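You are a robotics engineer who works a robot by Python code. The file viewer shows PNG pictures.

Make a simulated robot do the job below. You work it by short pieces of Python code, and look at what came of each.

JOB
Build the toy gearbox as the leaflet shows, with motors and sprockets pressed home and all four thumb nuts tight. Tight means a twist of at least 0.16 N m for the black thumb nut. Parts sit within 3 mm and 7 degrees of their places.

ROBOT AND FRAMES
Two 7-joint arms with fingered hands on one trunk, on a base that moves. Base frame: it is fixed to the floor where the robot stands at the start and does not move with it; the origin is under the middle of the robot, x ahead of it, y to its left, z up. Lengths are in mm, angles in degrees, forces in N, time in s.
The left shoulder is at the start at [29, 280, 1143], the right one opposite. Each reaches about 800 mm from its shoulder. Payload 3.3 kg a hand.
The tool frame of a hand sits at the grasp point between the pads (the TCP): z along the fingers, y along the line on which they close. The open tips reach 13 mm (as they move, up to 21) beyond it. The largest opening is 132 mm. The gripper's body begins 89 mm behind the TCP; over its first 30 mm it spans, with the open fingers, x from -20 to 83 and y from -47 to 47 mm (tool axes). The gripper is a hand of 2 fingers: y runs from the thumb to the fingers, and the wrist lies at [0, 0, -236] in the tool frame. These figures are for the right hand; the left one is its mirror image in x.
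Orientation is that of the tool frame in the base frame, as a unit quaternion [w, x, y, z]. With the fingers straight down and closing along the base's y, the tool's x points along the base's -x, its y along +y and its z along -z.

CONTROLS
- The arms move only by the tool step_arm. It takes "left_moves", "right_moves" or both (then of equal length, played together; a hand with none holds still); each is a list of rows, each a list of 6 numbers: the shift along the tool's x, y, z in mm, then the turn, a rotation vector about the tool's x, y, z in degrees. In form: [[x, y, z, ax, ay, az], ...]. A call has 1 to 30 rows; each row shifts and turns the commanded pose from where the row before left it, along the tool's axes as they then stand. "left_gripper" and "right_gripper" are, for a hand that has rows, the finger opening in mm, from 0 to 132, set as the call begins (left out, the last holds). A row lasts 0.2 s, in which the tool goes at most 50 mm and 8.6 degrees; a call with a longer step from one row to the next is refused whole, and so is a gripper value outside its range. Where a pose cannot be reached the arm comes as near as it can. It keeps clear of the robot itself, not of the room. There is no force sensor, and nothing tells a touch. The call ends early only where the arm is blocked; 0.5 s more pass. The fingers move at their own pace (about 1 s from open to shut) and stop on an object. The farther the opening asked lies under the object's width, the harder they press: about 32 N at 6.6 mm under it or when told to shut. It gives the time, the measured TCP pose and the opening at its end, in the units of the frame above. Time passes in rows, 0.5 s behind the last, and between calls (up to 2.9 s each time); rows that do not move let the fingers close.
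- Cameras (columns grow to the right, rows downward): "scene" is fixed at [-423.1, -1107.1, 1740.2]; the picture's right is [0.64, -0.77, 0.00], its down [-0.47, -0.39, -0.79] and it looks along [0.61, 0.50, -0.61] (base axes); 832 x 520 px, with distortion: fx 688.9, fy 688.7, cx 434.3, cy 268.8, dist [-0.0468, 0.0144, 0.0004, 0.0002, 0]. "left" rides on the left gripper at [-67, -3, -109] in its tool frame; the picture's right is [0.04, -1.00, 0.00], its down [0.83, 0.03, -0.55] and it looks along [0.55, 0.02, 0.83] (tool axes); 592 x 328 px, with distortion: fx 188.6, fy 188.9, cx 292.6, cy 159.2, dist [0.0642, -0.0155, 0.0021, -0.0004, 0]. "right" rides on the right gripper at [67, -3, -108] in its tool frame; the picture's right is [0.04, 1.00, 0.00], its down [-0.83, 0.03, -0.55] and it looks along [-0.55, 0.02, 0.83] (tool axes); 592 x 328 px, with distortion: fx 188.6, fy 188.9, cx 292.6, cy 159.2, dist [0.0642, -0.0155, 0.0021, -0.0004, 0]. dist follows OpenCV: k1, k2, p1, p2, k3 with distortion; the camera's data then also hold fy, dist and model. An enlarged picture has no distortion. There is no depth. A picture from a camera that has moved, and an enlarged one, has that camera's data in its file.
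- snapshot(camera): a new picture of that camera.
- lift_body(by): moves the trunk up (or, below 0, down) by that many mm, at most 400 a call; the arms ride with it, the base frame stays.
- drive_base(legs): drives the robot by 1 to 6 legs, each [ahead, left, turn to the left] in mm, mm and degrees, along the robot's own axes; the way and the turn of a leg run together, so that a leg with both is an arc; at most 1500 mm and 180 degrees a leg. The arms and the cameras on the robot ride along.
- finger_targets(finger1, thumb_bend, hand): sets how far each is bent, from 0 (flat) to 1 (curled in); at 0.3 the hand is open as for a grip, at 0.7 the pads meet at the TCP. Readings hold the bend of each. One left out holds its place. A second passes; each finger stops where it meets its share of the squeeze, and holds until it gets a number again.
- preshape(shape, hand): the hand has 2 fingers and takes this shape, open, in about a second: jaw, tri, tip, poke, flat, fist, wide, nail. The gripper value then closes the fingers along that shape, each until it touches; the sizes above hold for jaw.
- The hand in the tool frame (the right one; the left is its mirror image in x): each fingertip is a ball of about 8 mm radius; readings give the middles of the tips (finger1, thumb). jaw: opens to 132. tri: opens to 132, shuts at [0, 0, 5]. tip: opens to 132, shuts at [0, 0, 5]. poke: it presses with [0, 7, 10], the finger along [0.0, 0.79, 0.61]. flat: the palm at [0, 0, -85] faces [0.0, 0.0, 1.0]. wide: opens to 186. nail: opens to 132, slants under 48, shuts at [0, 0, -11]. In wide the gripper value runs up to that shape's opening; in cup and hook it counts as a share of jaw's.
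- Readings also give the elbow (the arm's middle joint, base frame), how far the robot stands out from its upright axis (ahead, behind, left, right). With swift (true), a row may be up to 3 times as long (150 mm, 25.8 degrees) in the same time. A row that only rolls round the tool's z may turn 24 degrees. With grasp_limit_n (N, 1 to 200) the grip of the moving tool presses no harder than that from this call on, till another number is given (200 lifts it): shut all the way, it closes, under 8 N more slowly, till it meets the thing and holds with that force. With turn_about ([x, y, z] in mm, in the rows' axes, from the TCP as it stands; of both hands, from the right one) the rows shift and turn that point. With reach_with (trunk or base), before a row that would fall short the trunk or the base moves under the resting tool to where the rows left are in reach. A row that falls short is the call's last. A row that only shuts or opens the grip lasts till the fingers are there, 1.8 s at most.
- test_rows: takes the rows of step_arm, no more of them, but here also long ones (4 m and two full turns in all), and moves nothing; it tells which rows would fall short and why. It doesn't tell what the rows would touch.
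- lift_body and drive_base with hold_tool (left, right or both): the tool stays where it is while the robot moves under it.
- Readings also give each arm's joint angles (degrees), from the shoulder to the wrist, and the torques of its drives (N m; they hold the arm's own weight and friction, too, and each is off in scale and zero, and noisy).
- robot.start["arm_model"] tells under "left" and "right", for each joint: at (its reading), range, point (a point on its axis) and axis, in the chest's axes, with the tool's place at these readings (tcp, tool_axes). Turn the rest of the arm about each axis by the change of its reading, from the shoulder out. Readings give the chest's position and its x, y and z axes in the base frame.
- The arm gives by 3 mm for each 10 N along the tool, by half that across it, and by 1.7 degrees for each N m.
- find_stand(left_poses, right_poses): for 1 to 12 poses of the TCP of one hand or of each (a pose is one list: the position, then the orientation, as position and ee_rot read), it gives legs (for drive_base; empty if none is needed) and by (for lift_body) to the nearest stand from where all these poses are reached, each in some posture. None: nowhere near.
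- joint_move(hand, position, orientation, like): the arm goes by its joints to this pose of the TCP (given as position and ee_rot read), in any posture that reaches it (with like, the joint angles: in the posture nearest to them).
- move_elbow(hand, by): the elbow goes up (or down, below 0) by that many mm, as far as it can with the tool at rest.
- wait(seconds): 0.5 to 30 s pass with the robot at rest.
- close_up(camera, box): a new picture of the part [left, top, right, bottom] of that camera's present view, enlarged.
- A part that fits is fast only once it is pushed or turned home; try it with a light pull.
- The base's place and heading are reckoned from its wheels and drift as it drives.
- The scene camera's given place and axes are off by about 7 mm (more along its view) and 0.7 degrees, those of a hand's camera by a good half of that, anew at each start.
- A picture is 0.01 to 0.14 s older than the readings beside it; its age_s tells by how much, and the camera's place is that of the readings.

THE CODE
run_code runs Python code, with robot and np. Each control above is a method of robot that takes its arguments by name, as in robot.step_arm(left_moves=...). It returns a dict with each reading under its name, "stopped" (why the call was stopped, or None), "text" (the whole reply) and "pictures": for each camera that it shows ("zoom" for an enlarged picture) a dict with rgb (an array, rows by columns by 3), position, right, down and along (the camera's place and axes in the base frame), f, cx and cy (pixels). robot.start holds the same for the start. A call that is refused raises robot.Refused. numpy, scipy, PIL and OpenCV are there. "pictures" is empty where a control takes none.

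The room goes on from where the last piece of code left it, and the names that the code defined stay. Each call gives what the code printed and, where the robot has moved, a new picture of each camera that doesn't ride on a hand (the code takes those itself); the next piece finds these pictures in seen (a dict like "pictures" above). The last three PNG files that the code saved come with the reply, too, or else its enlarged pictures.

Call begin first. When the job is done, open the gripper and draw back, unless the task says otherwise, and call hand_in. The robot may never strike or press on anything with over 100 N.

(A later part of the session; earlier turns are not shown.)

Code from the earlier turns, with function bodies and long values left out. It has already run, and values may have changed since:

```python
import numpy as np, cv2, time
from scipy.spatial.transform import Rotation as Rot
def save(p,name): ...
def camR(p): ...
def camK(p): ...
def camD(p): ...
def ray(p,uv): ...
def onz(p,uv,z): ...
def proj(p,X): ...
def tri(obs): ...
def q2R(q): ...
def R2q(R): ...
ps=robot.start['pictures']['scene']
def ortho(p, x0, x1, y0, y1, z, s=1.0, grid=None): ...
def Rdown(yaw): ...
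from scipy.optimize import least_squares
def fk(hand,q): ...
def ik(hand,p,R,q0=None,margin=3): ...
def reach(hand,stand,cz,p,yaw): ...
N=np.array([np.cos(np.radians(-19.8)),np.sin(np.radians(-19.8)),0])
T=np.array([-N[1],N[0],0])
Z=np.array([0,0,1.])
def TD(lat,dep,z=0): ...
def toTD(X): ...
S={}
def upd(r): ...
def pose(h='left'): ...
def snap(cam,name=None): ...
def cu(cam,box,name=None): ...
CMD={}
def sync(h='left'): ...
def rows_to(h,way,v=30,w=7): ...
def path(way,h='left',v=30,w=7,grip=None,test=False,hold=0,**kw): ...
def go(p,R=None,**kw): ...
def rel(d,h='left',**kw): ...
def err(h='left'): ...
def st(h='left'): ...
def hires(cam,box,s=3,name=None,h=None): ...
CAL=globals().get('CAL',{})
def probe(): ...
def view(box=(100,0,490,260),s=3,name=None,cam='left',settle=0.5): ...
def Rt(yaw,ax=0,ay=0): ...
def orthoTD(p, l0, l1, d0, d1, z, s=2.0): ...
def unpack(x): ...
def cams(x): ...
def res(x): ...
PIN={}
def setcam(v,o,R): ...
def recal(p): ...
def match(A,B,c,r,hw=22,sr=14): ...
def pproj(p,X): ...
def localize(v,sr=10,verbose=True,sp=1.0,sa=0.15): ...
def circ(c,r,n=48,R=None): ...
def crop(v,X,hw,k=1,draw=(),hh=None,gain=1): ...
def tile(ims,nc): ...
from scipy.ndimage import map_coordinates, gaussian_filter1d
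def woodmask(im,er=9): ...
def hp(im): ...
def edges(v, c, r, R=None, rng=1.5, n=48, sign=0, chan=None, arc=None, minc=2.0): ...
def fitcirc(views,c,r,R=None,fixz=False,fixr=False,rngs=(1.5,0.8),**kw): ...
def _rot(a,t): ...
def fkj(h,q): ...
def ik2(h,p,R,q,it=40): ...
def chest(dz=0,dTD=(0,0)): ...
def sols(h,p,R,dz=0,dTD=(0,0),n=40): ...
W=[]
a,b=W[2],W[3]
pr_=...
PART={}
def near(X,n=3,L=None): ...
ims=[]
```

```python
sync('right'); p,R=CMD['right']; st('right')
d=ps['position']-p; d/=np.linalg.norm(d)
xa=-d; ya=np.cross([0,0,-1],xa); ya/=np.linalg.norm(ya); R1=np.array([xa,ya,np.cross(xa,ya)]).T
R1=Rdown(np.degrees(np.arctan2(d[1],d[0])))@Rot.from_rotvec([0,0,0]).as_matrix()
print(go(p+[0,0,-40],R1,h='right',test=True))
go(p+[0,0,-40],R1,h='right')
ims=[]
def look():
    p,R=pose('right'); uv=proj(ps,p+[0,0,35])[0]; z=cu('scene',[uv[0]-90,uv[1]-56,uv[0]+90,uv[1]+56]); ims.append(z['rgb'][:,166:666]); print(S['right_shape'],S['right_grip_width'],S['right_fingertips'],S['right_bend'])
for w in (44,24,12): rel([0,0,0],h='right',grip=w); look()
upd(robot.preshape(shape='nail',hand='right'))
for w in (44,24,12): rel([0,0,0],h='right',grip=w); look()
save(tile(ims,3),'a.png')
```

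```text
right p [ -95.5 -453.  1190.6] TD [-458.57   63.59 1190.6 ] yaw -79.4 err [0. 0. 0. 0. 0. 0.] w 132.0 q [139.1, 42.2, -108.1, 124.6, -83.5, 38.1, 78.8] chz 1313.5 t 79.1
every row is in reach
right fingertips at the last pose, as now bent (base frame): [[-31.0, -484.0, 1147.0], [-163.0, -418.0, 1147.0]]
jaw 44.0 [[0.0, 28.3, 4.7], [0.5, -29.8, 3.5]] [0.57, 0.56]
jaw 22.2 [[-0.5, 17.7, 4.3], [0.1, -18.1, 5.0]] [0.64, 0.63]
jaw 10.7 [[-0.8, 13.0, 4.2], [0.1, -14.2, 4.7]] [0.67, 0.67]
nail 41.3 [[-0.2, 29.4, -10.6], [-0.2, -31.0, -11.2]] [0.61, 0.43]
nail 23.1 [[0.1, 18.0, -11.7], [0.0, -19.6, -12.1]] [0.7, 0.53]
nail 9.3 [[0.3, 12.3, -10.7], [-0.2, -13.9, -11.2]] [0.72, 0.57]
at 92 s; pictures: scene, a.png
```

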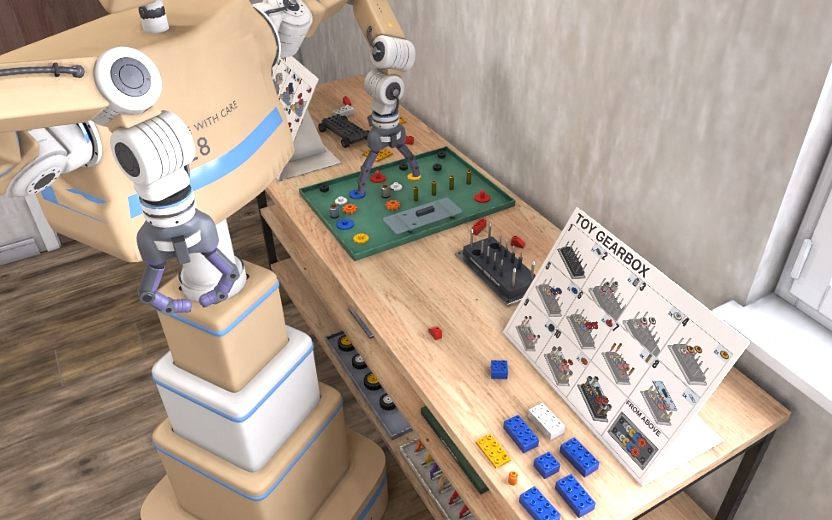

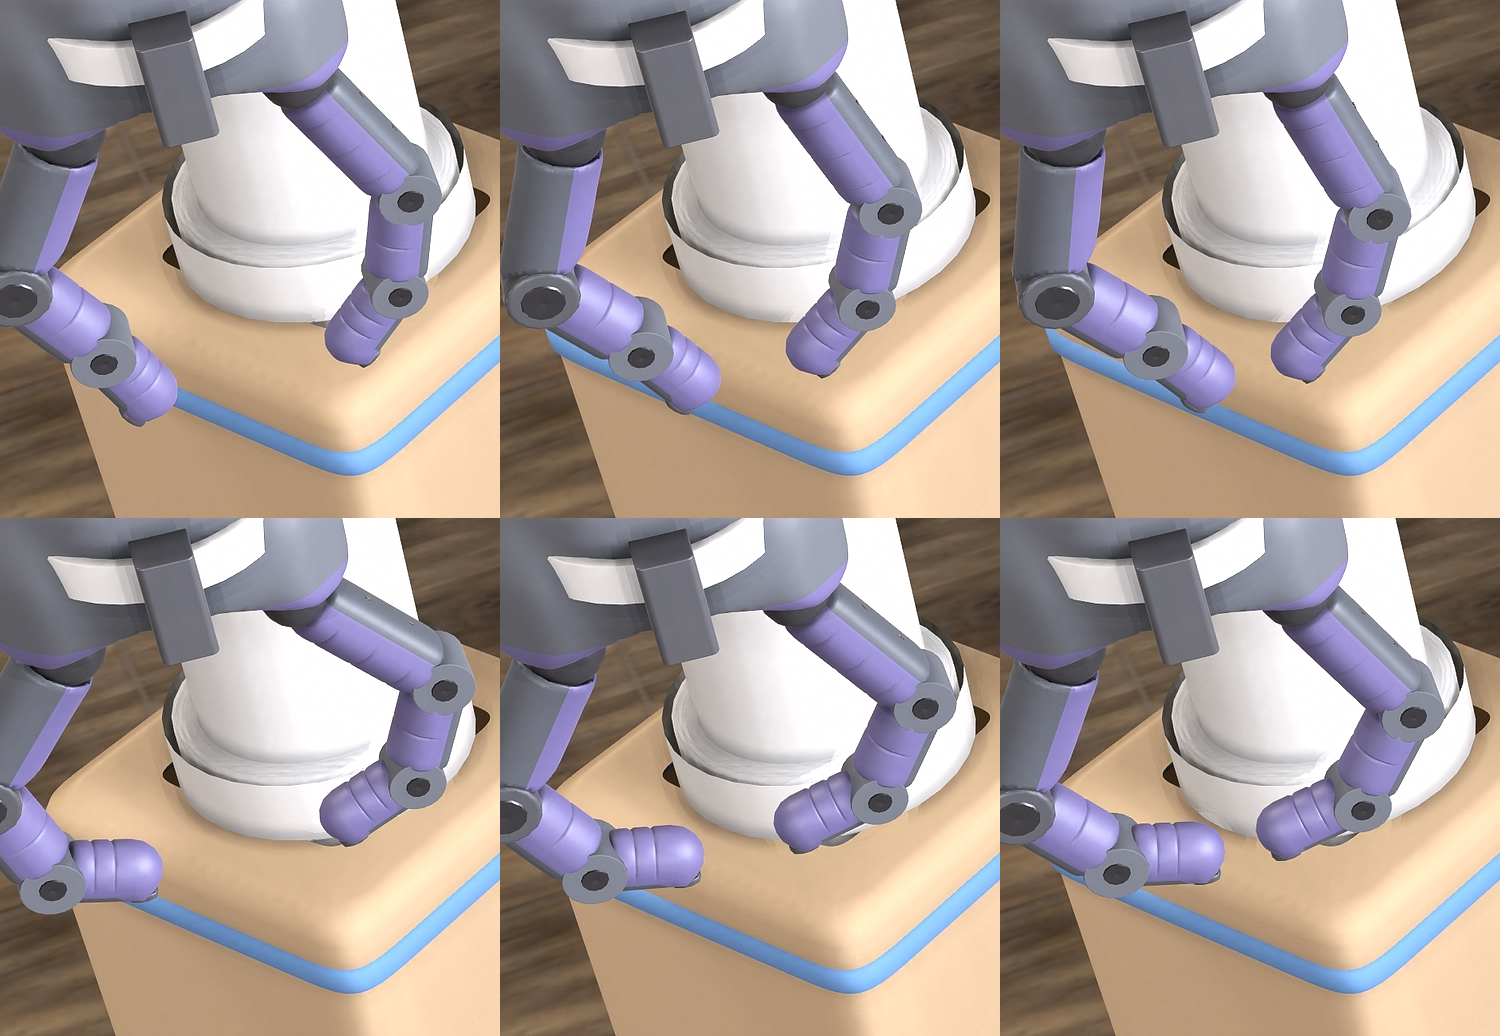

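```python
upd(robot.preshape(shape='jaw',hand='right'))
lib12=r'''
def udir(yaw): return np.array([np.cos(np.radians(yaw)),np.sin(np.radians(yaw)),0])
def campose(h='left'):
    p,R=CMD[h]; t,Rc=CAL[h]; M=R@Rc
    return dict(position=p+R@t,right=M[:,0],down=M[:,1],along=M[:,2],f=188.6,fy=188.9,cx=292.6,cy=159.2,dist=np.array([0.0642,-0.0155,0.0021,-0.0004,0]))
def zoomat(X,s=6,hw=None,hh=None,settle=0.5,name=None):
    uv=proj(campose(),X)[0]; hw=hw or 296/s; hh=hh or 164/s
    return view((uv[0]-hw,uv[1]-hh,uv[0]+hw,uv[1]+hh),s,name,settle=settle)
def intool(v,X): return v['tR'].T@(np.array(X)-v['tp'])
def chk(p,R=None,way=None):
    t=path(way or [(p,R)],test=True)
    if not t.startswith('every'): raise RuntimeError(t)
def cgo(p,R=None,**kw): chk(p,R); return go(p,R,**kw)
def cpath(way,**kw): chk(None,None,way); return path(way,**kw)
'''
open('lib.py','a').write(lib12); exec(lib12)
X=TD(205.3,676.4,792.7); yaw=70
cgo(X-55*udir(yaw)+[0,0,45],Rdown(yaw),grip=44); v1=zoomat(X,6,49,45); st()
cgo(X+[0,0,25],Rdown(yaw)); v2=zoomat(X,6,49,45); st()
c,r_,e,n=fitcirc([v1,v2],X,11.08,sign=-1,rngs=(1.2,0.6,0.4)); print(toTD(c),r_,e,n)
save(tile([crop(v,c,230,1.5,[circ(c,r_,24)],gain=1.3) for v in (v1,v2)],2),'a.png')
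```

```text
left p [685.9 -86.4 838.4] TD [151.05 674.62 838.4 ] yaw 70.0 err [-1.24  1.24  0.7  -0.16  0.03  0.05] w 40.4 q [48.0, 100.9, -111.6, 108.8, -26.5, -9.4, -30.2] chz 1313.1 t 94.6
left p [706.  -34.7 817.3] TD [206.5  676.02 817.3 ] yaw 70.0 err [ 0.05  1.26 -0.4  -0.16  0.03  0.05] w 42.9 q [43.1, 99.7, -120.7, 101.0, -12.2, -3.6, -34.8] chz 1313.1 t 96.0
[203.81 676.58 791.11] 11.245128346632104 0.03173694382325687 82
at 96 s; pictures: scene, a.png
```

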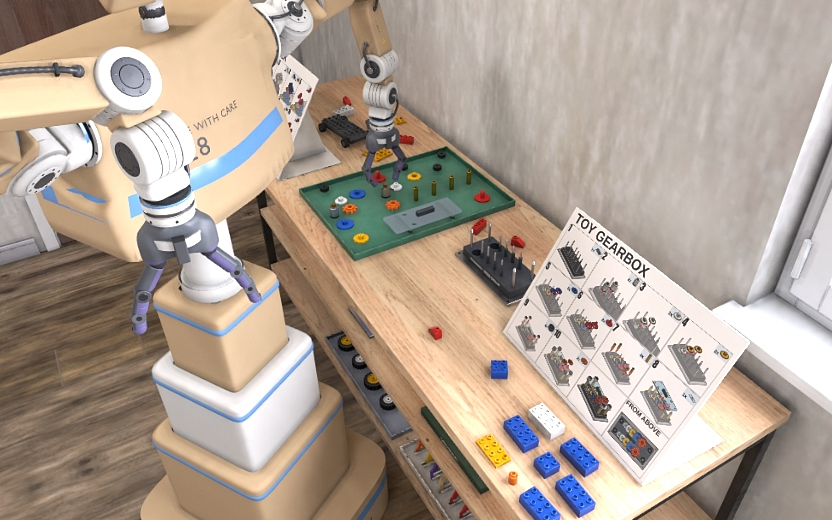

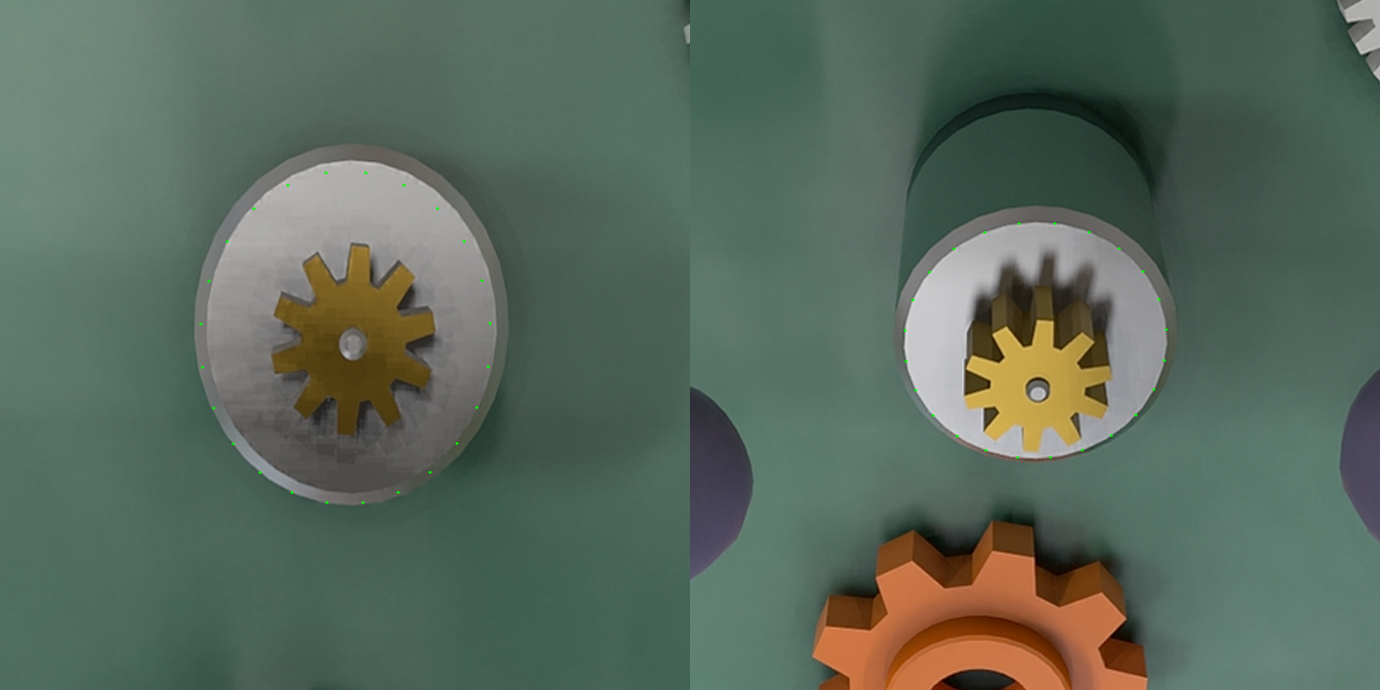

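```python
lib13=r'''
def m_circle(r,z,n=48):
    a=np.linspace(0,2*np.pi,n,endpoint=False); return np.c_[r*np.cos(a),r*np.sin(a),0*a+z],np.c_[-np.sin(a),np.cos(a),0*a]
def m_teeth(n,z,rt,rr,wt,wr,ph=0,ks=(0.3,0.7)):
    P=[];Tn=[]
    for i in range(n):
        R=Rot.from_euler('z',ph+360*i/n,degrees=True).as_matrix()
        for sg in (1,-1):
            a=np.array([rr,sg*wr/2,z]); b=np.array([rt,sg*wt/2,z]); t=(b-a)/np.linalg.norm(b-a)
            for k in ks: P.append(R@(a+k*(b-a))); Tn.append(R@t)
        for k in (-.2,.2): P.append(R@[rt,k*wt,z]); Tn.append(R@[0,1,0])
    return np.array(P),np.array(Tn)
def mcat(*ms): return np.vstack([m[0] for m in ms]),np.vstack([m[1] for m in ms])
def gimg(v):
    if '_g' not in v or v['_g'].shape!=v['rgb'].shape: v['_g']=cv2.GaussianBlur((255*(v['rgb'].astype('f4')/255)**0.6),(0,0),0.7)
    return v['_g']
def phase(v,c,R,r,z,n,chan=None):
    P=m_circle(r,z,n*12)[0]@R.T+c; q=pproj(v,P); g=gimg(v); g=chan(g) if chan else g.mean(-1)
    s=map_coordinates(g,[q[:,1],q[:,0]],order=1,mode='nearest'); a=np.linspace(0,2*np.pi,n*12,endpoint=False); F=((s-s.mean())*np.exp(1j*n*a)).mean()
    return np.degrees(np.angle(F))/n,abs(F)
def fitmodel(views,M,c,R,rngs=(0.6,0.4,0.25,0.25),sig=(50,50,50,30,30,30),minc=2.5,mask=None,side=None):
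    c0=np.array(c,float); R0=np.array(R); x=np.zeros(6); sig=np.array(sig,float)
    def ps_(x): return c0+x[:3],Rot.from_rotvec(x[3:],degrees=True).as_matrix()@R0
    for rng in rngs:
        c,R=ps_(x); D=[]
        for v in views:
            Pm,Tm=M
            if side:   # silhouette lines of a cylinder: (r,z0,z1)
                d=R.T@(v['position']-c); a0=np.arctan2(d[1],d[0]); ex=[]
                for r,z0,z1 in side:
                    da=np.arccos(min(1,r/np.hypot(d[0],d[1])))
                    ex+=[[r*np.cos(a0+s*da),r*np.sin(a0+s*da),z] for s in (1,-1) for z in np.linspace(z0,z1,14)]
                Pm=np.vstack([Pm,ex]); Tm=np.vstack([Tm,np.tile([0,0,1.],(len(ex),1))])
            P=Pm@R.T+c; q=pproj(v,P); t=pproj(v,P+0.1*Tm@R.T)-q; t/=np.linalg.norm(t,axis=1)[:,None]; nn=np.c_[-t[:,1],t[:,0]]
            k=v['f']/((c-v['position'])@v['along']); L=max(2.5,rng*k); ts=np.arange(-np.ceil(L)-1,np.ceil(L)+1.01,0.5)
            Q=q[:,None]+nn[:,None]*ts[None,:,None]; g=gimg(v); ok=(Q.min((1,2))>1)&(Q[...,0].max(1)<g.shape[1]-2)&(Q[...,1].max(1)<g.shape[0]-2)
            if mask: ok&=mask(v,P,q)
            s=np.stack([map_coordinates(g[...,ch],[Q[...,1],Q[...,0]],order=1,mode='nearest') for ch in range(3)],-1)
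            gr=np.linalg.norm(s[:,2:]-s[:,:-2],axis=-1)/1.7; j=gr.argmax(1); ok&=(j>0)&(j<gr.shape[1]-1)&(gr.max(1)>minc); j=np.clip(j,1,gr.shape[1]-2); i=np.arange(len(j))
            a,b,cc=gr[i,j-1],gr[i,j],gr[i,j+1]; o=ts[1:-1][j]+0.5*(a-cc)/(2*(a-2*b+cc)-1e-9)
            D.append((v,Pm[ok],(q+nn*o[:,None])[ok],nn[ok],k))
        def f(x):
            c,R=ps_(x); return np.r_[np.concatenate([((pproj(v,P@R.T+c)-e)*nn).sum(1)/k/0.08 for v,P,e,nn,k in D]),0]
        def rho(z):
            out=np.array([np.log1p(z),1/(1+z),-1/(1+z)**2]); out[:,-6:]=[z[-6:],np.ones(6),np.zeros(6)]; return out
        s=least_squares(lambda x:np.r_[f(x),2*x/sig],x,loss=rho); x=s.x
    c,R=ps_(x); r=s.fun[:-7]*0.08
    return c,R,dict(n=len(r),inl=int((abs(r)<0.12).sum()),med=round(float(np.median(abs(r))),3))
def Rz(a): return Rot.from_euler('z',a,degrees=True).as_matrix()
def tilt(R): z=R[:,2]; return np.degrees([z@T,z@N])
def show(views,M,c,R,hw=200,k=1.5,name='a.png',gain=1.3,extra=(),nc=3,hh=None):
    ims=[crop(v,c,hw,k,[M[0]@R.T+c,*extra],gain=gain,hh=hh) for v in views]
    if name: save(tile(ims,min(nc,len(ims))),name)
    return ims
'''
open('lib.py','a').write(lib13); exec(lib13)
ca,cb=[crop(v,c,230,1.5) for v in (v1,v2)]
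for nm,a,b in (('shaft',(353,343),(1037-690,392)),('tooth top',(359,245),(1045-690,321)),('tooth bot',(347,433),(1032-690,450))):
    X,e=tri([(ca,a),(cb,b)]); print(nm,toTD(X),e)
for v in (v1,v2):
    c_,r_,e,n=fitcirc([v],TD(205.3,676.5,792.7),11.1,sign=-1,fixz=True,rngs=(0.7,0.4,0.3)); print(toTD(c_),r_,e,n)
    for z in (799.7,):
        im=orthoTD(v,195,215,666,686,z,30); save(im,'a.png' if v is v1 else 'b.png')
```

```text
shaft [204.68 676.82 801.15] [0.28 0.28]
tooth top [210.66 677.59 800.52] [0.19 0.19]
tooth bot [198.77 676.18 800.24] [0.23 0.23]
[204.74 676.53 792.7 ] 11.564136104961676 0.07088006447195518 39
[204.62 676.58 792.7 ] 11.0932418080865 0.014953020603123564 48
at 96 s; pictures: a.png, b.png
```

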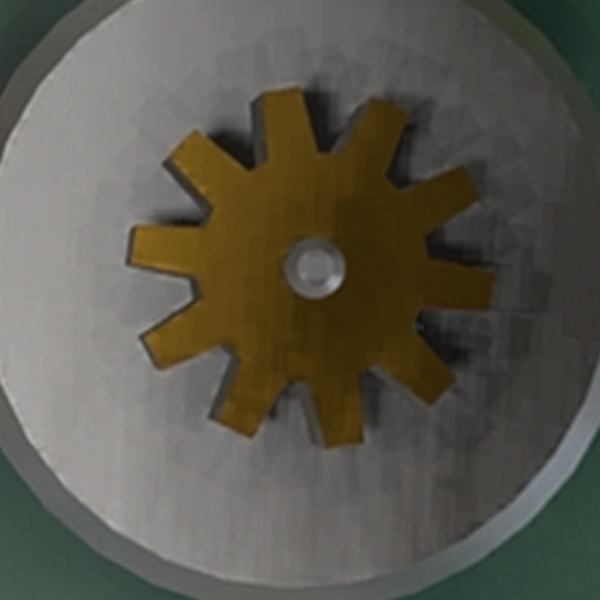

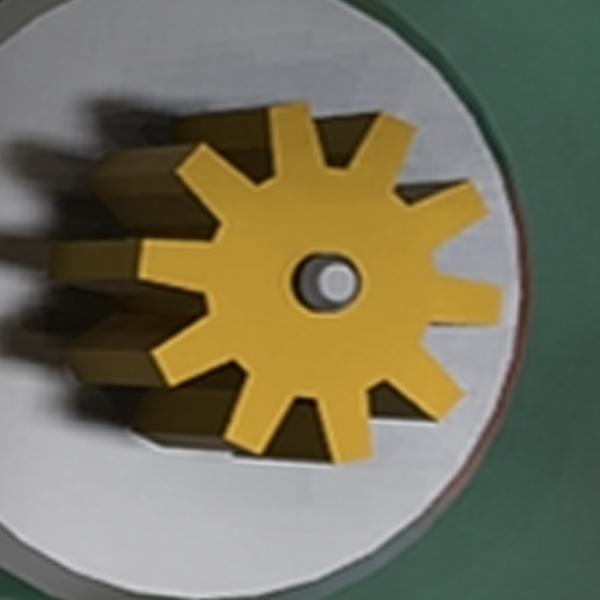

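```python
lib14=r'''
MOD={'mot':mcat(m_circle(11.05,0),m_teeth(10,7.6,6,3.75,1.25,1.75))}
def fitmot(vs,c,R=None,sig=(50,50,50,30,30,30)):
    v=vs[-1]; R=np.eye(3) if R is None else R
    c,R,i=fitmodel(vs,m_circle(11.05,0),c,R,rngs=(0.7,0.4),sig=(2,2,0.2,.1,.1,.1))
    ph,_=phase(v,c,R,5,7.6,10,lambda g:g[...,0]*2-g[...,2]); R=R@Rz(ph)
    return fitmodel(vs,MOD['mot'],c,R,sig=sig,side=[(12,-8,-22)])
def snapsc(X,s=6,name=None,hw=None,hh=None):
    uv=proj(ps,X)[0]; hw=hw or 416/s; hh=hh or 260/s
    z=hires('scene',(uv[0]-hw,uv[1]-hh,uv[0]+hw,uv[1]+hh),s,name)
    if 'SCAL' in globals(): setcam(z,*SCAL)
    return z
'''
open('lib.py','a').write(lib14); exec(lib14)
c,R,i=fitmot([v2],TD(204.7,676.6,792.7)); print(toTD(c),tilt(R),i)
X=TD(204.7,676.6,792.7)
cgo(X,Rdown(70),v=10); v3=zoomat(X,6,49,45); st()
c,R,i=fitmot([v3],X); print(toTD(c),tilt(R),i,intool(v3,c),S['left_fingertips'])
show([v3],MOD['mot'],c,R,hw=290,hh=200)
```

```text
[204.9  676.58 793.2 ] [0.1 0.1] {'n': 128, 'inl': 123, 'med': 0.019}
left p [704.7 -37.3 793.4] TD [203.61 675.67 793.4 ] yaw 70.0 err [-1.24 -0.71  0.7  -0.16  0.03  0.05] w 42.9 q [41.4, 93.8, -124.0, 96.4, -6.9, -3.4, -32.2] chz 1313.1 t 97.4
[205.28 676.75 793.65] [ 0.16 -0.07] {'n': 127, 'inl': 123, 'med': 0.027} [-1.12 -0.36 -0.74] [[-0.1, 30.3, 4.4], [0.2, -31.1, 4.9]]
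at 97 s; pictures: scene, a.png
```

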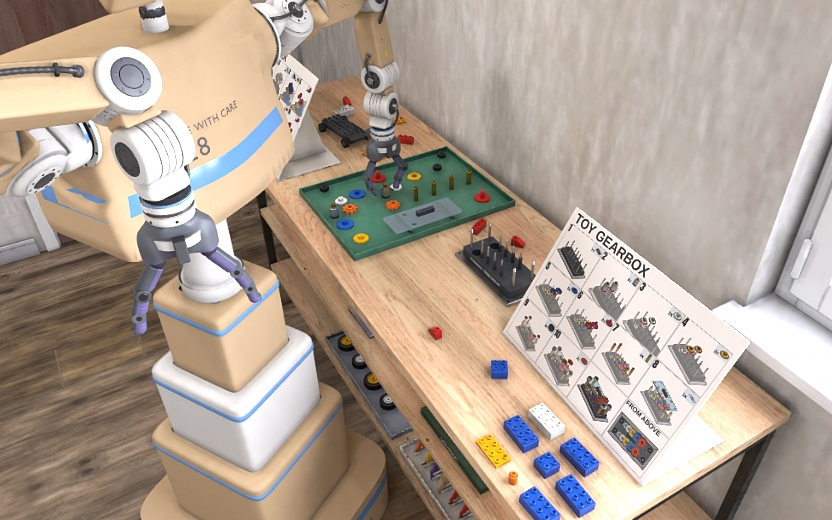

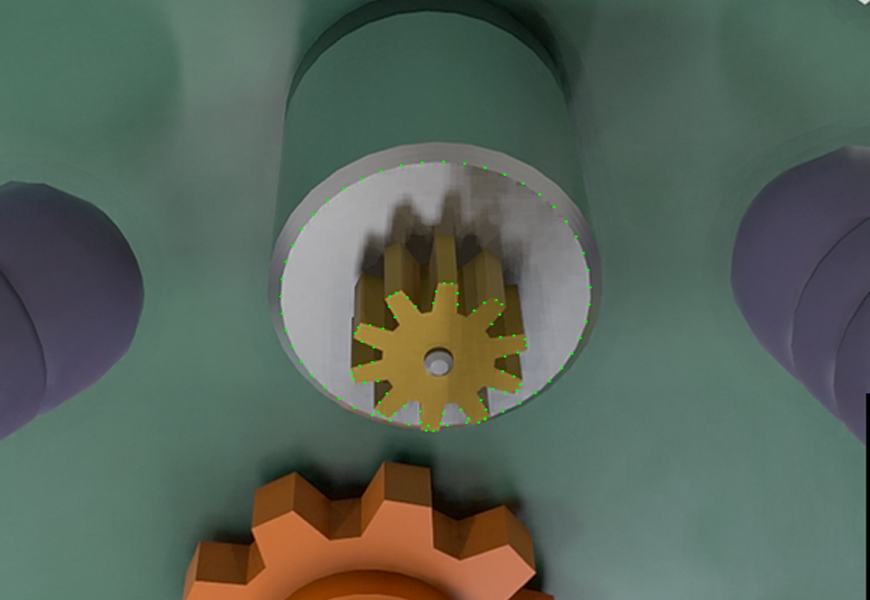

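```python
MOD['mot']=mcat(m_circle(11.1,0),m_teeth(10,7.6,6,3.75,1.25,1.75))
def toolmove(d,**kw): return rel(CMD['left'][1]@np.array(d,float),**kw)
toolmove([-0.5,0,0])
toolmove([0,0,0],grip=0,grasp_limit_n=14); print(S['left_grip_width'],S['left_fingertips'])
v4=zoomat(CMD['left'][0],6,49,45); c,R,i=fitmot([v4],X); print(tilt(R),i,intool(v4,c))
rel([0,0,16],v=8); rel([0,0,70],v=25); st()
v5=zoomat(CMD['left'][0],6,49,45); c5,R5,i=fitmot([v5],v5['tp']+v5['tR']@intool(v4,c)); print(tilt(R5),i,intool(v5,c5),S['left_fingertips'])
show([v5],MOD['mot'],c5,R5,hw=290,hh=240)
snapsc(c5,name='b.png')
```

```text
19.8 [[0.8, 16.9, 4.6], [-0.5, -17.7, 4.4]]
[ 0.81 -0.28] {'n': 129, 'inl': 121, 'med': 0.025} [-0.14 -0.62 -1.21]
left p [705.9 -36.  878.5] TD [205.24 676.36 878.5 ] yaw 70.0 err [-0.21  0.12 -0.2  -0.16  0.03  0.05] w 19.7 q [44.6, 112.3, -110.8, 110.6, -24.6, -2.9, -37.6] chz 1313.8 t 101.9
[ 0.81 -0.36] {'n': 130, 'inl': 119, 'med': 0.027} [-0.18 -0.62 -1.24] [[0.8, 16.9, 4.6], [-0.5, -17.7, 4.4]]
at 102 s; pictures: scene, a.png, b.png
```

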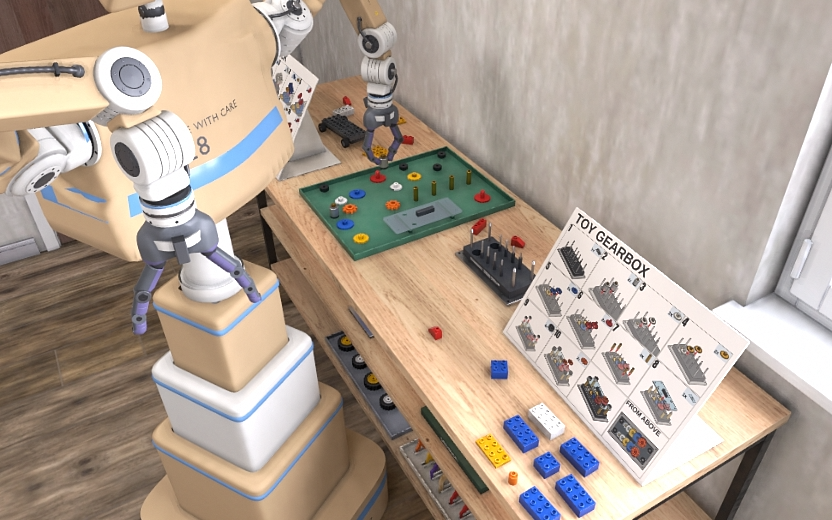

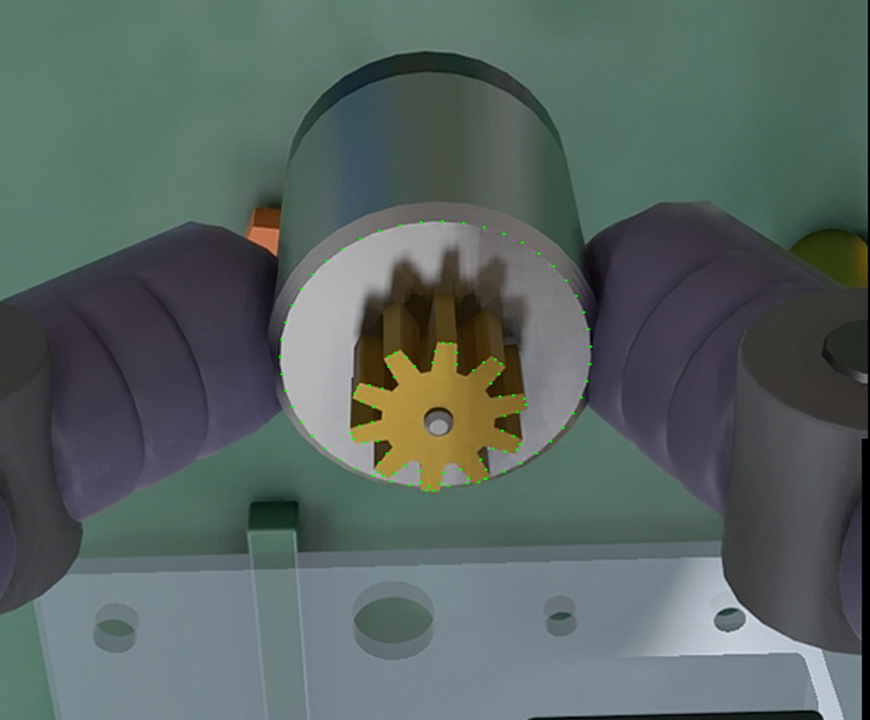

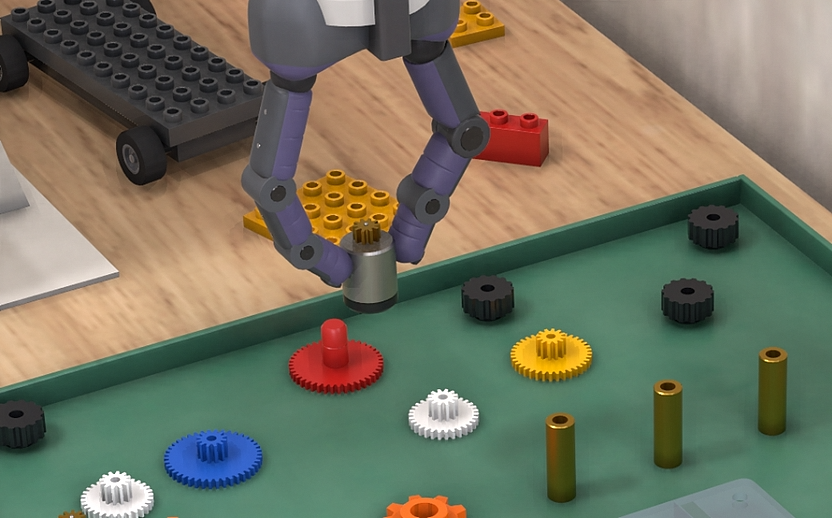

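```python
lib15=r'''
YG=68.8
def both(X,s=6,hw=49,hh=45,verbose=False,sr=10,**kw):
    w=view((100,0,490,230),3); localize(w,verbose=verbose,sr=sr,**kw)
    z=zoomat(X,s,hw,hh,settle=0); setcam(z,w['position'],camR(w)); z['tp']=w['tp']; z['tR']=w['tR']; return w,z
def remember(v,c,R): S['held']=(intool(v,c),v['tR'].T@R)
def held(v=None):
    p,R=CMD['left'] if v is None else (v['tp'],v['tR']); return p+R@S['held'][0],R@S['held'][1]
def align(c,R,goal,pt=(0,0,0),rot=True,dyaw=0,**kw):
    # move so that the part's point pt comes to goal with the part upright
    X=c+R@np.array(pt,float); z=R[:,2]; a=np.cross(z,Z); dR=Rot.from_rotvec(a/max(1e-9,np.linalg.norm(a))*np.arcsin(np.linalg.norm(a))).as_matrix() if rot else np.eye(3)
    dR=Rz(dyaw)@dR; tp=S['tp']; p0,R0=CMD['left']
    newtp=np.array(goal)+dR@(tp-X); return go(p0+newtp-tp,dR@R0,**kw)
def report(c,R,goal,pt=(0,0,0)):
    X=c+R@np.array(pt,float); d=toTD(X-goal); print('part-goal lat %.2f dep %.2f z %.2f'%tuple(d),'tilt',tilt(R)); return d
'''
open('lib.py','a').write(lib15); exec(lib15)
remember(v5,c5,R5)
G=PIN['MB']
cpath([(TD(60,740,900),Rdown(YG)),(np.r_[G[:2],900],Rdown(YG))])
cgo(np.r_[G[:2],G[2]+28+10],v=15); st()
def lookmot():
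    w,z=both(held()[0],verbose=True); c,R,i=fitmot([z],*held(z)); remember(z,c,R); S['tp']=z['tp']; print(i,S['held'][0]); return w,z,c,R
w,z,c,R=lookmot(); report(c,R,G,(0,0,-28))
save(w,'b.png'); show([z],MOD['mot'],c,R,hw=290,hh=240,extra=[circ(G,12.1)])
```

```text
left p [ 676.6 -409.3  827.9] TD [-155.91  775.25  827.9 ] yaw 69.1 err [ 1.25 -0.07 -0.31  0.25  0.03  0.26] w 19.4 q [64.6, 48.5, -88.3, 53.1, -65.7, -3.1, -27.7] chz 1312.1 t 107.1
loc n=192 [ 0.05 -0.1   0.1  -0.01  0.08  0.01] med 0.17 tp-cmd [ 0.21 -0.05  0.14]
{'n': 119, 'inl': 108, 'med': 0.029} [-0.07 -0.68 -0.87]
part-goal lat -0.21 dep 1.18 z 11.02 tilt [ 0.59 -0.57]
at 108 s; pictures: scene, b.png, a.png
```

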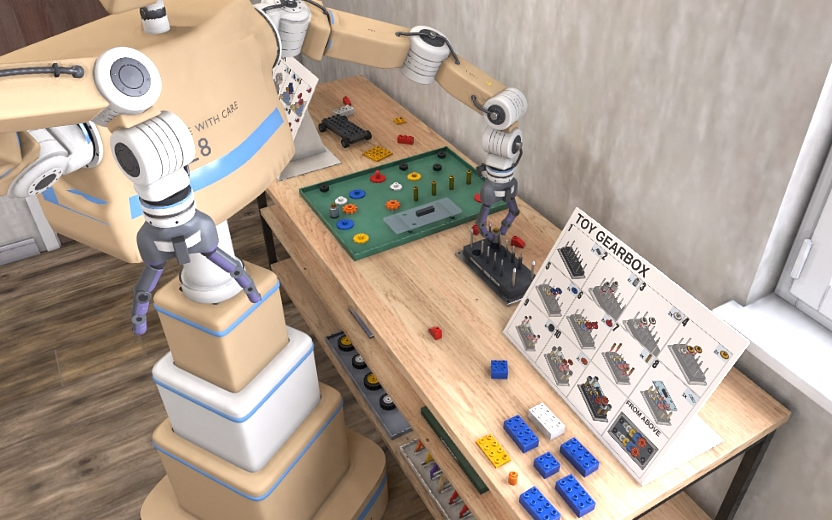

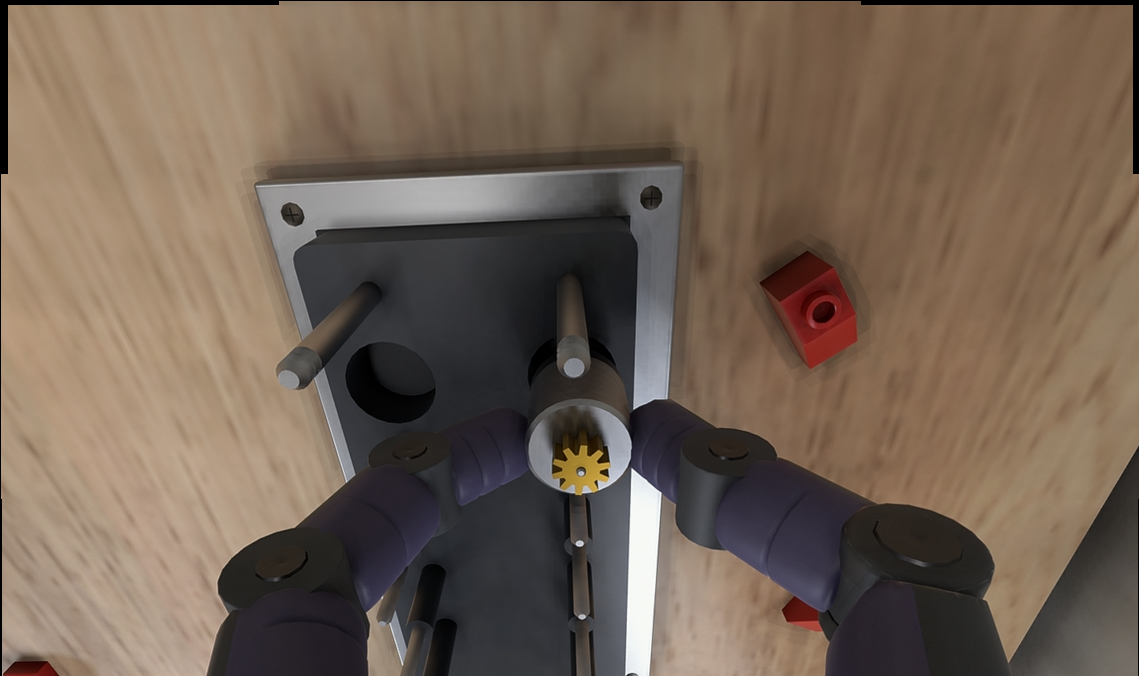

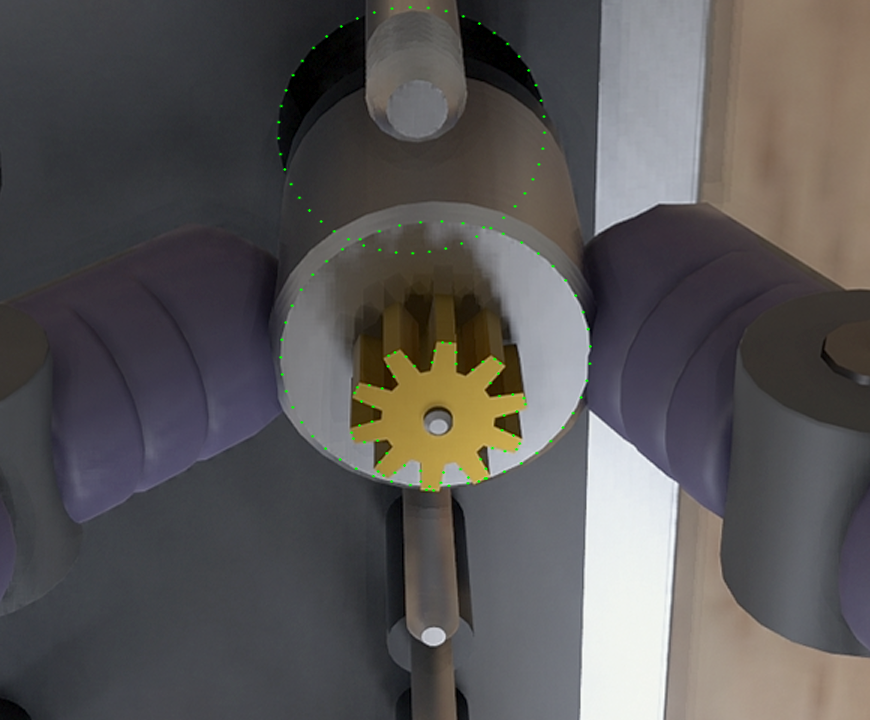

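```python
align(c,R,G+[0,0,2.5],(0,0,-28),v=5)
w,z,c,R=lookmot(); report(c,R,G,(0,0,-28))
show([z],MOD['mot'],c,R,hw=290,hh=240,extra=[circ(G,12.1)],gain=2)
sc=snapsc(G+[0,0,20],name='b.png')
```

```text
loc n=163 [ 0.14 -0.13  0.43 -0.02  0.04  0.01] med 0.21 tp-cmd [-0.05 -0.1   0.28]
{'n': 126, 'inl': 113, 'med': 0.03} [-0.08 -0.69 -0.9 ]
part-goal lat -0.26 dep -0.20 z 2.67 tilt [ 0.31 -0.04]
at 109 s; pictures: scene, a.png, b.png
```

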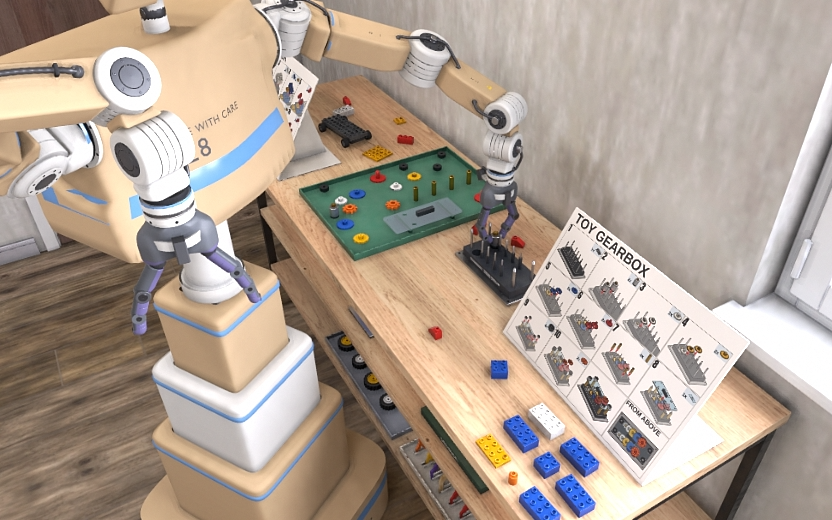

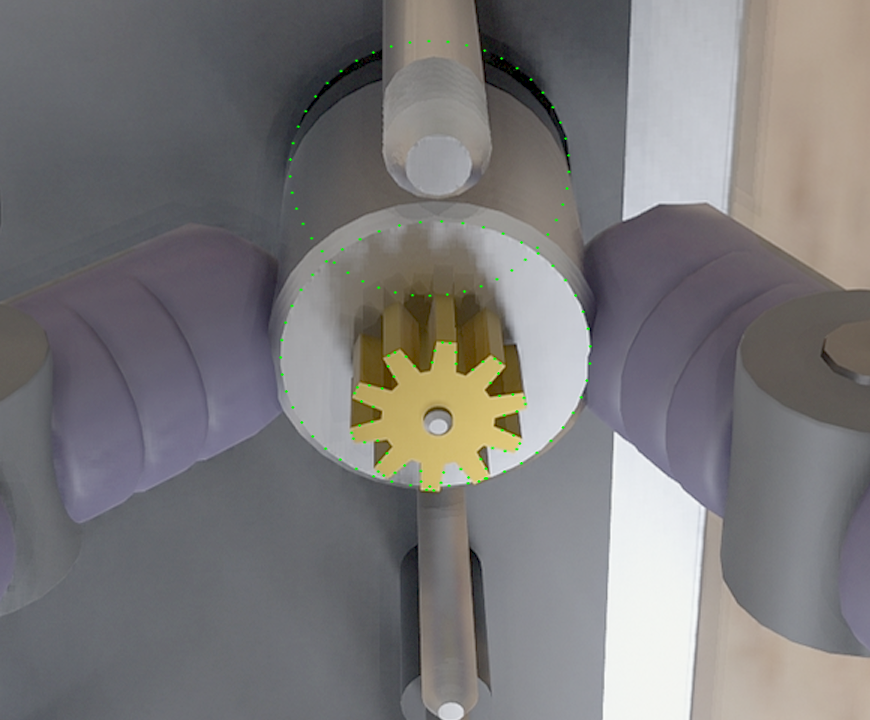

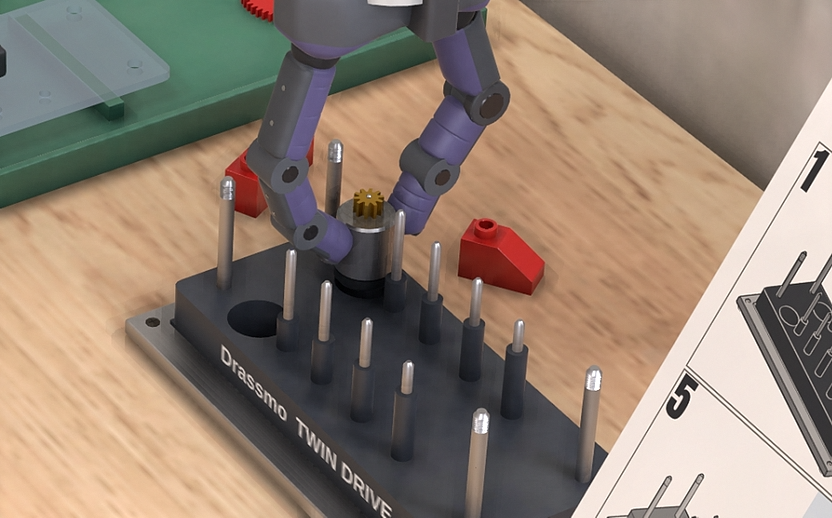

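```python
uvs={'PF0':(227,180),'PB0':(335,143),'F1':(292,251),'F2':(326,283),'F3':(367,320),'F4':(408,362),'B1':(401,211),'B2':(436,243),'B3':(477,280),'B4':(520,322),'PF1':(482,411),'PB1':(594,369)}
Xs=np.array([PIN[k] for k in uvs]); U=np.array(list(uvs.values()),float)
def f(x):
    q=dict(sc); setcam(q,ps['position']+x[:3],Rot.from_rotvec(x[3:],degrees=True).as_matrix()@camR(ps)); return np.r_[(pproj(q,Xs)-U).ravel()/0.7,x[:3]/8,x[3:]/0.7]
s=least_squares(f,np.zeros(6)); print(s.x,abs(s.fun[:-6]).max()*.7)
SCAL=(ps['position']+s.x[:3],Rot.from_rotvec(s.x[3:],degrees=True).as_matrix()@camR(ps)); setcam(sc,*SCAL)
print('shaft predicted',pproj(sc,c+R@[0,0,8.4]))
save(crop(sc,c,60,6,[MOD['mot'][0]@R.T+c,circ(G,12.1)],gain=1.3),'b.png')
align(c,R,G+[0,0,-3.5],(0,0,-28),v=1.5)
w,z,c,R=lookmot(); report(c,R,G,(0,0,-28)); st()
show([z],MOD['mot'],c,R,hw=290,hh=240,extra=[circ(G,12.1)],gain=2)
```

```text
[-1.03 -0.91 -0.89  0.01  0.19 -0.9 ] 0.8355443877761104
shaft predicted [[369.35 200.63]]
loc n=147 [-0.1  -0.2   0.22 -0.07 -0.03 -0.05] med 0.20 tp-cmd [-0.21 -0.71  0.19]
{'n': 128, 'inl': 113, 'med': 0.029} [-0.16 -0.67 -0.97]
part-goal lat -0.39 dep -0.17 z -3.52 tilt [-0.36  0.45]
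left p [ 674.6 -409.1  813.7] TD [-156.4  773.3  813.7] yaw 69.1 err [-0.12 -0.15  0.17  0.22 -0.1   0.26] w 19.4 q [63.8, 44.7, -89.8, 46.2, -64.8, -0.8, -30.2] chz 1312.1 t 110.7
at 111 s; pictures: scene, b.png, a.png
```

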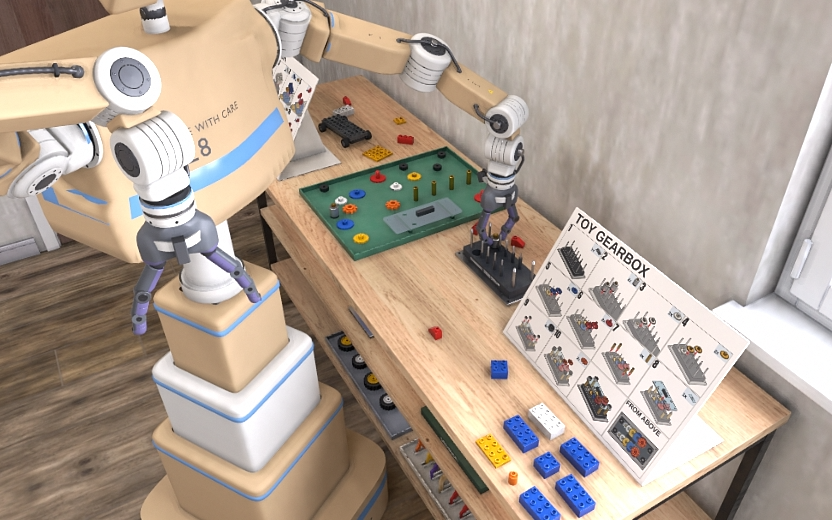

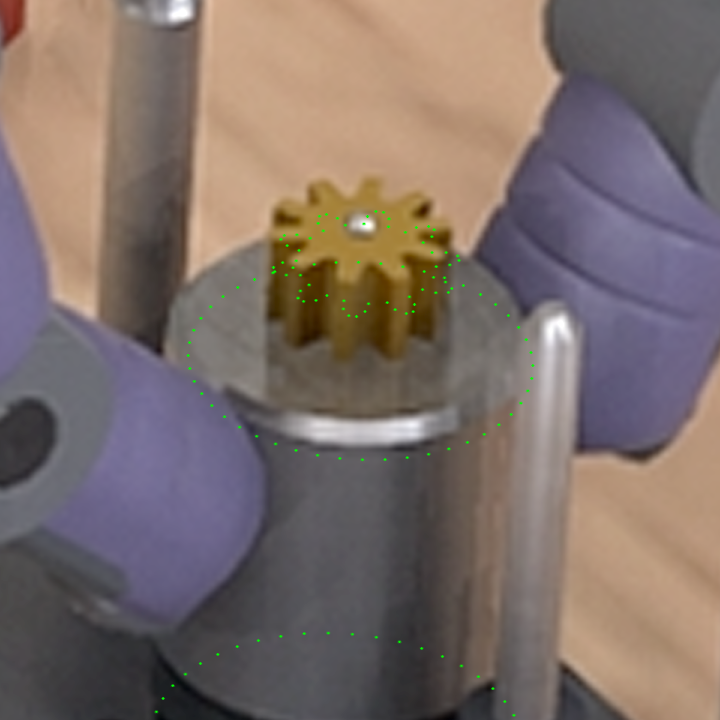

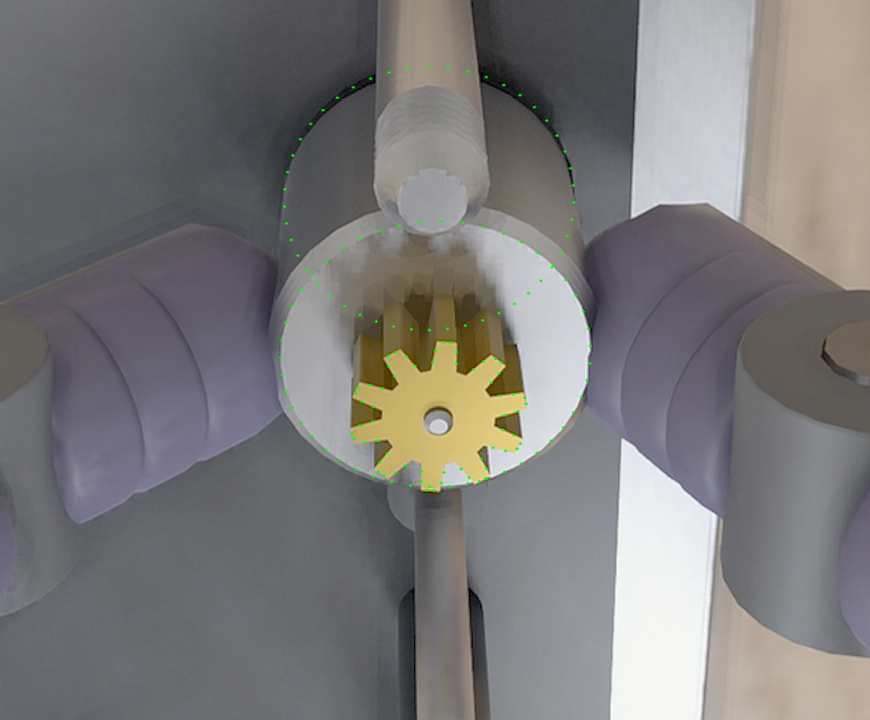

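```python
save(tile([crop(sc,PIN[k],16,8,[circ(PIN[k],1.8 if k[0]=='P' else .92,10)],gain=1.2) for k in ('PF0','PB0','F1','F4','B1','B4','PF1','PB1')],4),'b.png')
for d in (-8,-12):
    align(c,R,G+[0,0,d],(0,0,-28),v=1.5,rot=False)
    w,z,c,R=lookmot(); report(c,R,G,(0,0,-28)); st()
snapsc(G+[0,0,20],name='a.png')
```

```text
loc n=137 [-0.28 -0.73  0.61  0.02  0.05 -0.1 ] med 0.20 tp-cmd [-0.23 -0.87  0.61]
{'n': 129, 'inl': 107, 'med': 0.031} [-0.2  -0.66 -0.99]
part-goal lat -0.57 dep 0.00 z -7.56 tilt [0.56 0.51]
left p [ 675.6 -408.2  809.2] TD [-155.22  773.93  809.2 ] yaw 69.0 err [ 0.58  0.45  0.15  0.22 -0.1   0.17] w 19.4 q [63.4, 44.2, -90.0, 45.0, -64.1, -0.4, -30.7] chz 1312.1 t 112.1
loc n=118 [-0.03 -0.45  0.58 -0.    0.01 -0.03] med 0.19 tp-cmd [-0.07 -1.31  0.8 ]
{'n': 126, 'inl': 105, 'med': 0.031} [-0.2  -0.66 -1.06]
part-goal lat -0.57 dep 0.31 z -11.74 tilt [0.98 0.47]
left p [ 674.1 -409.4  805.1] TD [-156.85  772.93  805.1 ] yaw 69.0 err [-1.11 -1.29  0.49  0.22 -0.1   0.17] w 19.4 q [63.0, 43.5, -90.3, 43.6, -63.5, 0.1, -31.3] chz 1312.1 t 113.5
at 114 s; pictures: scene, b.png, a.png
```

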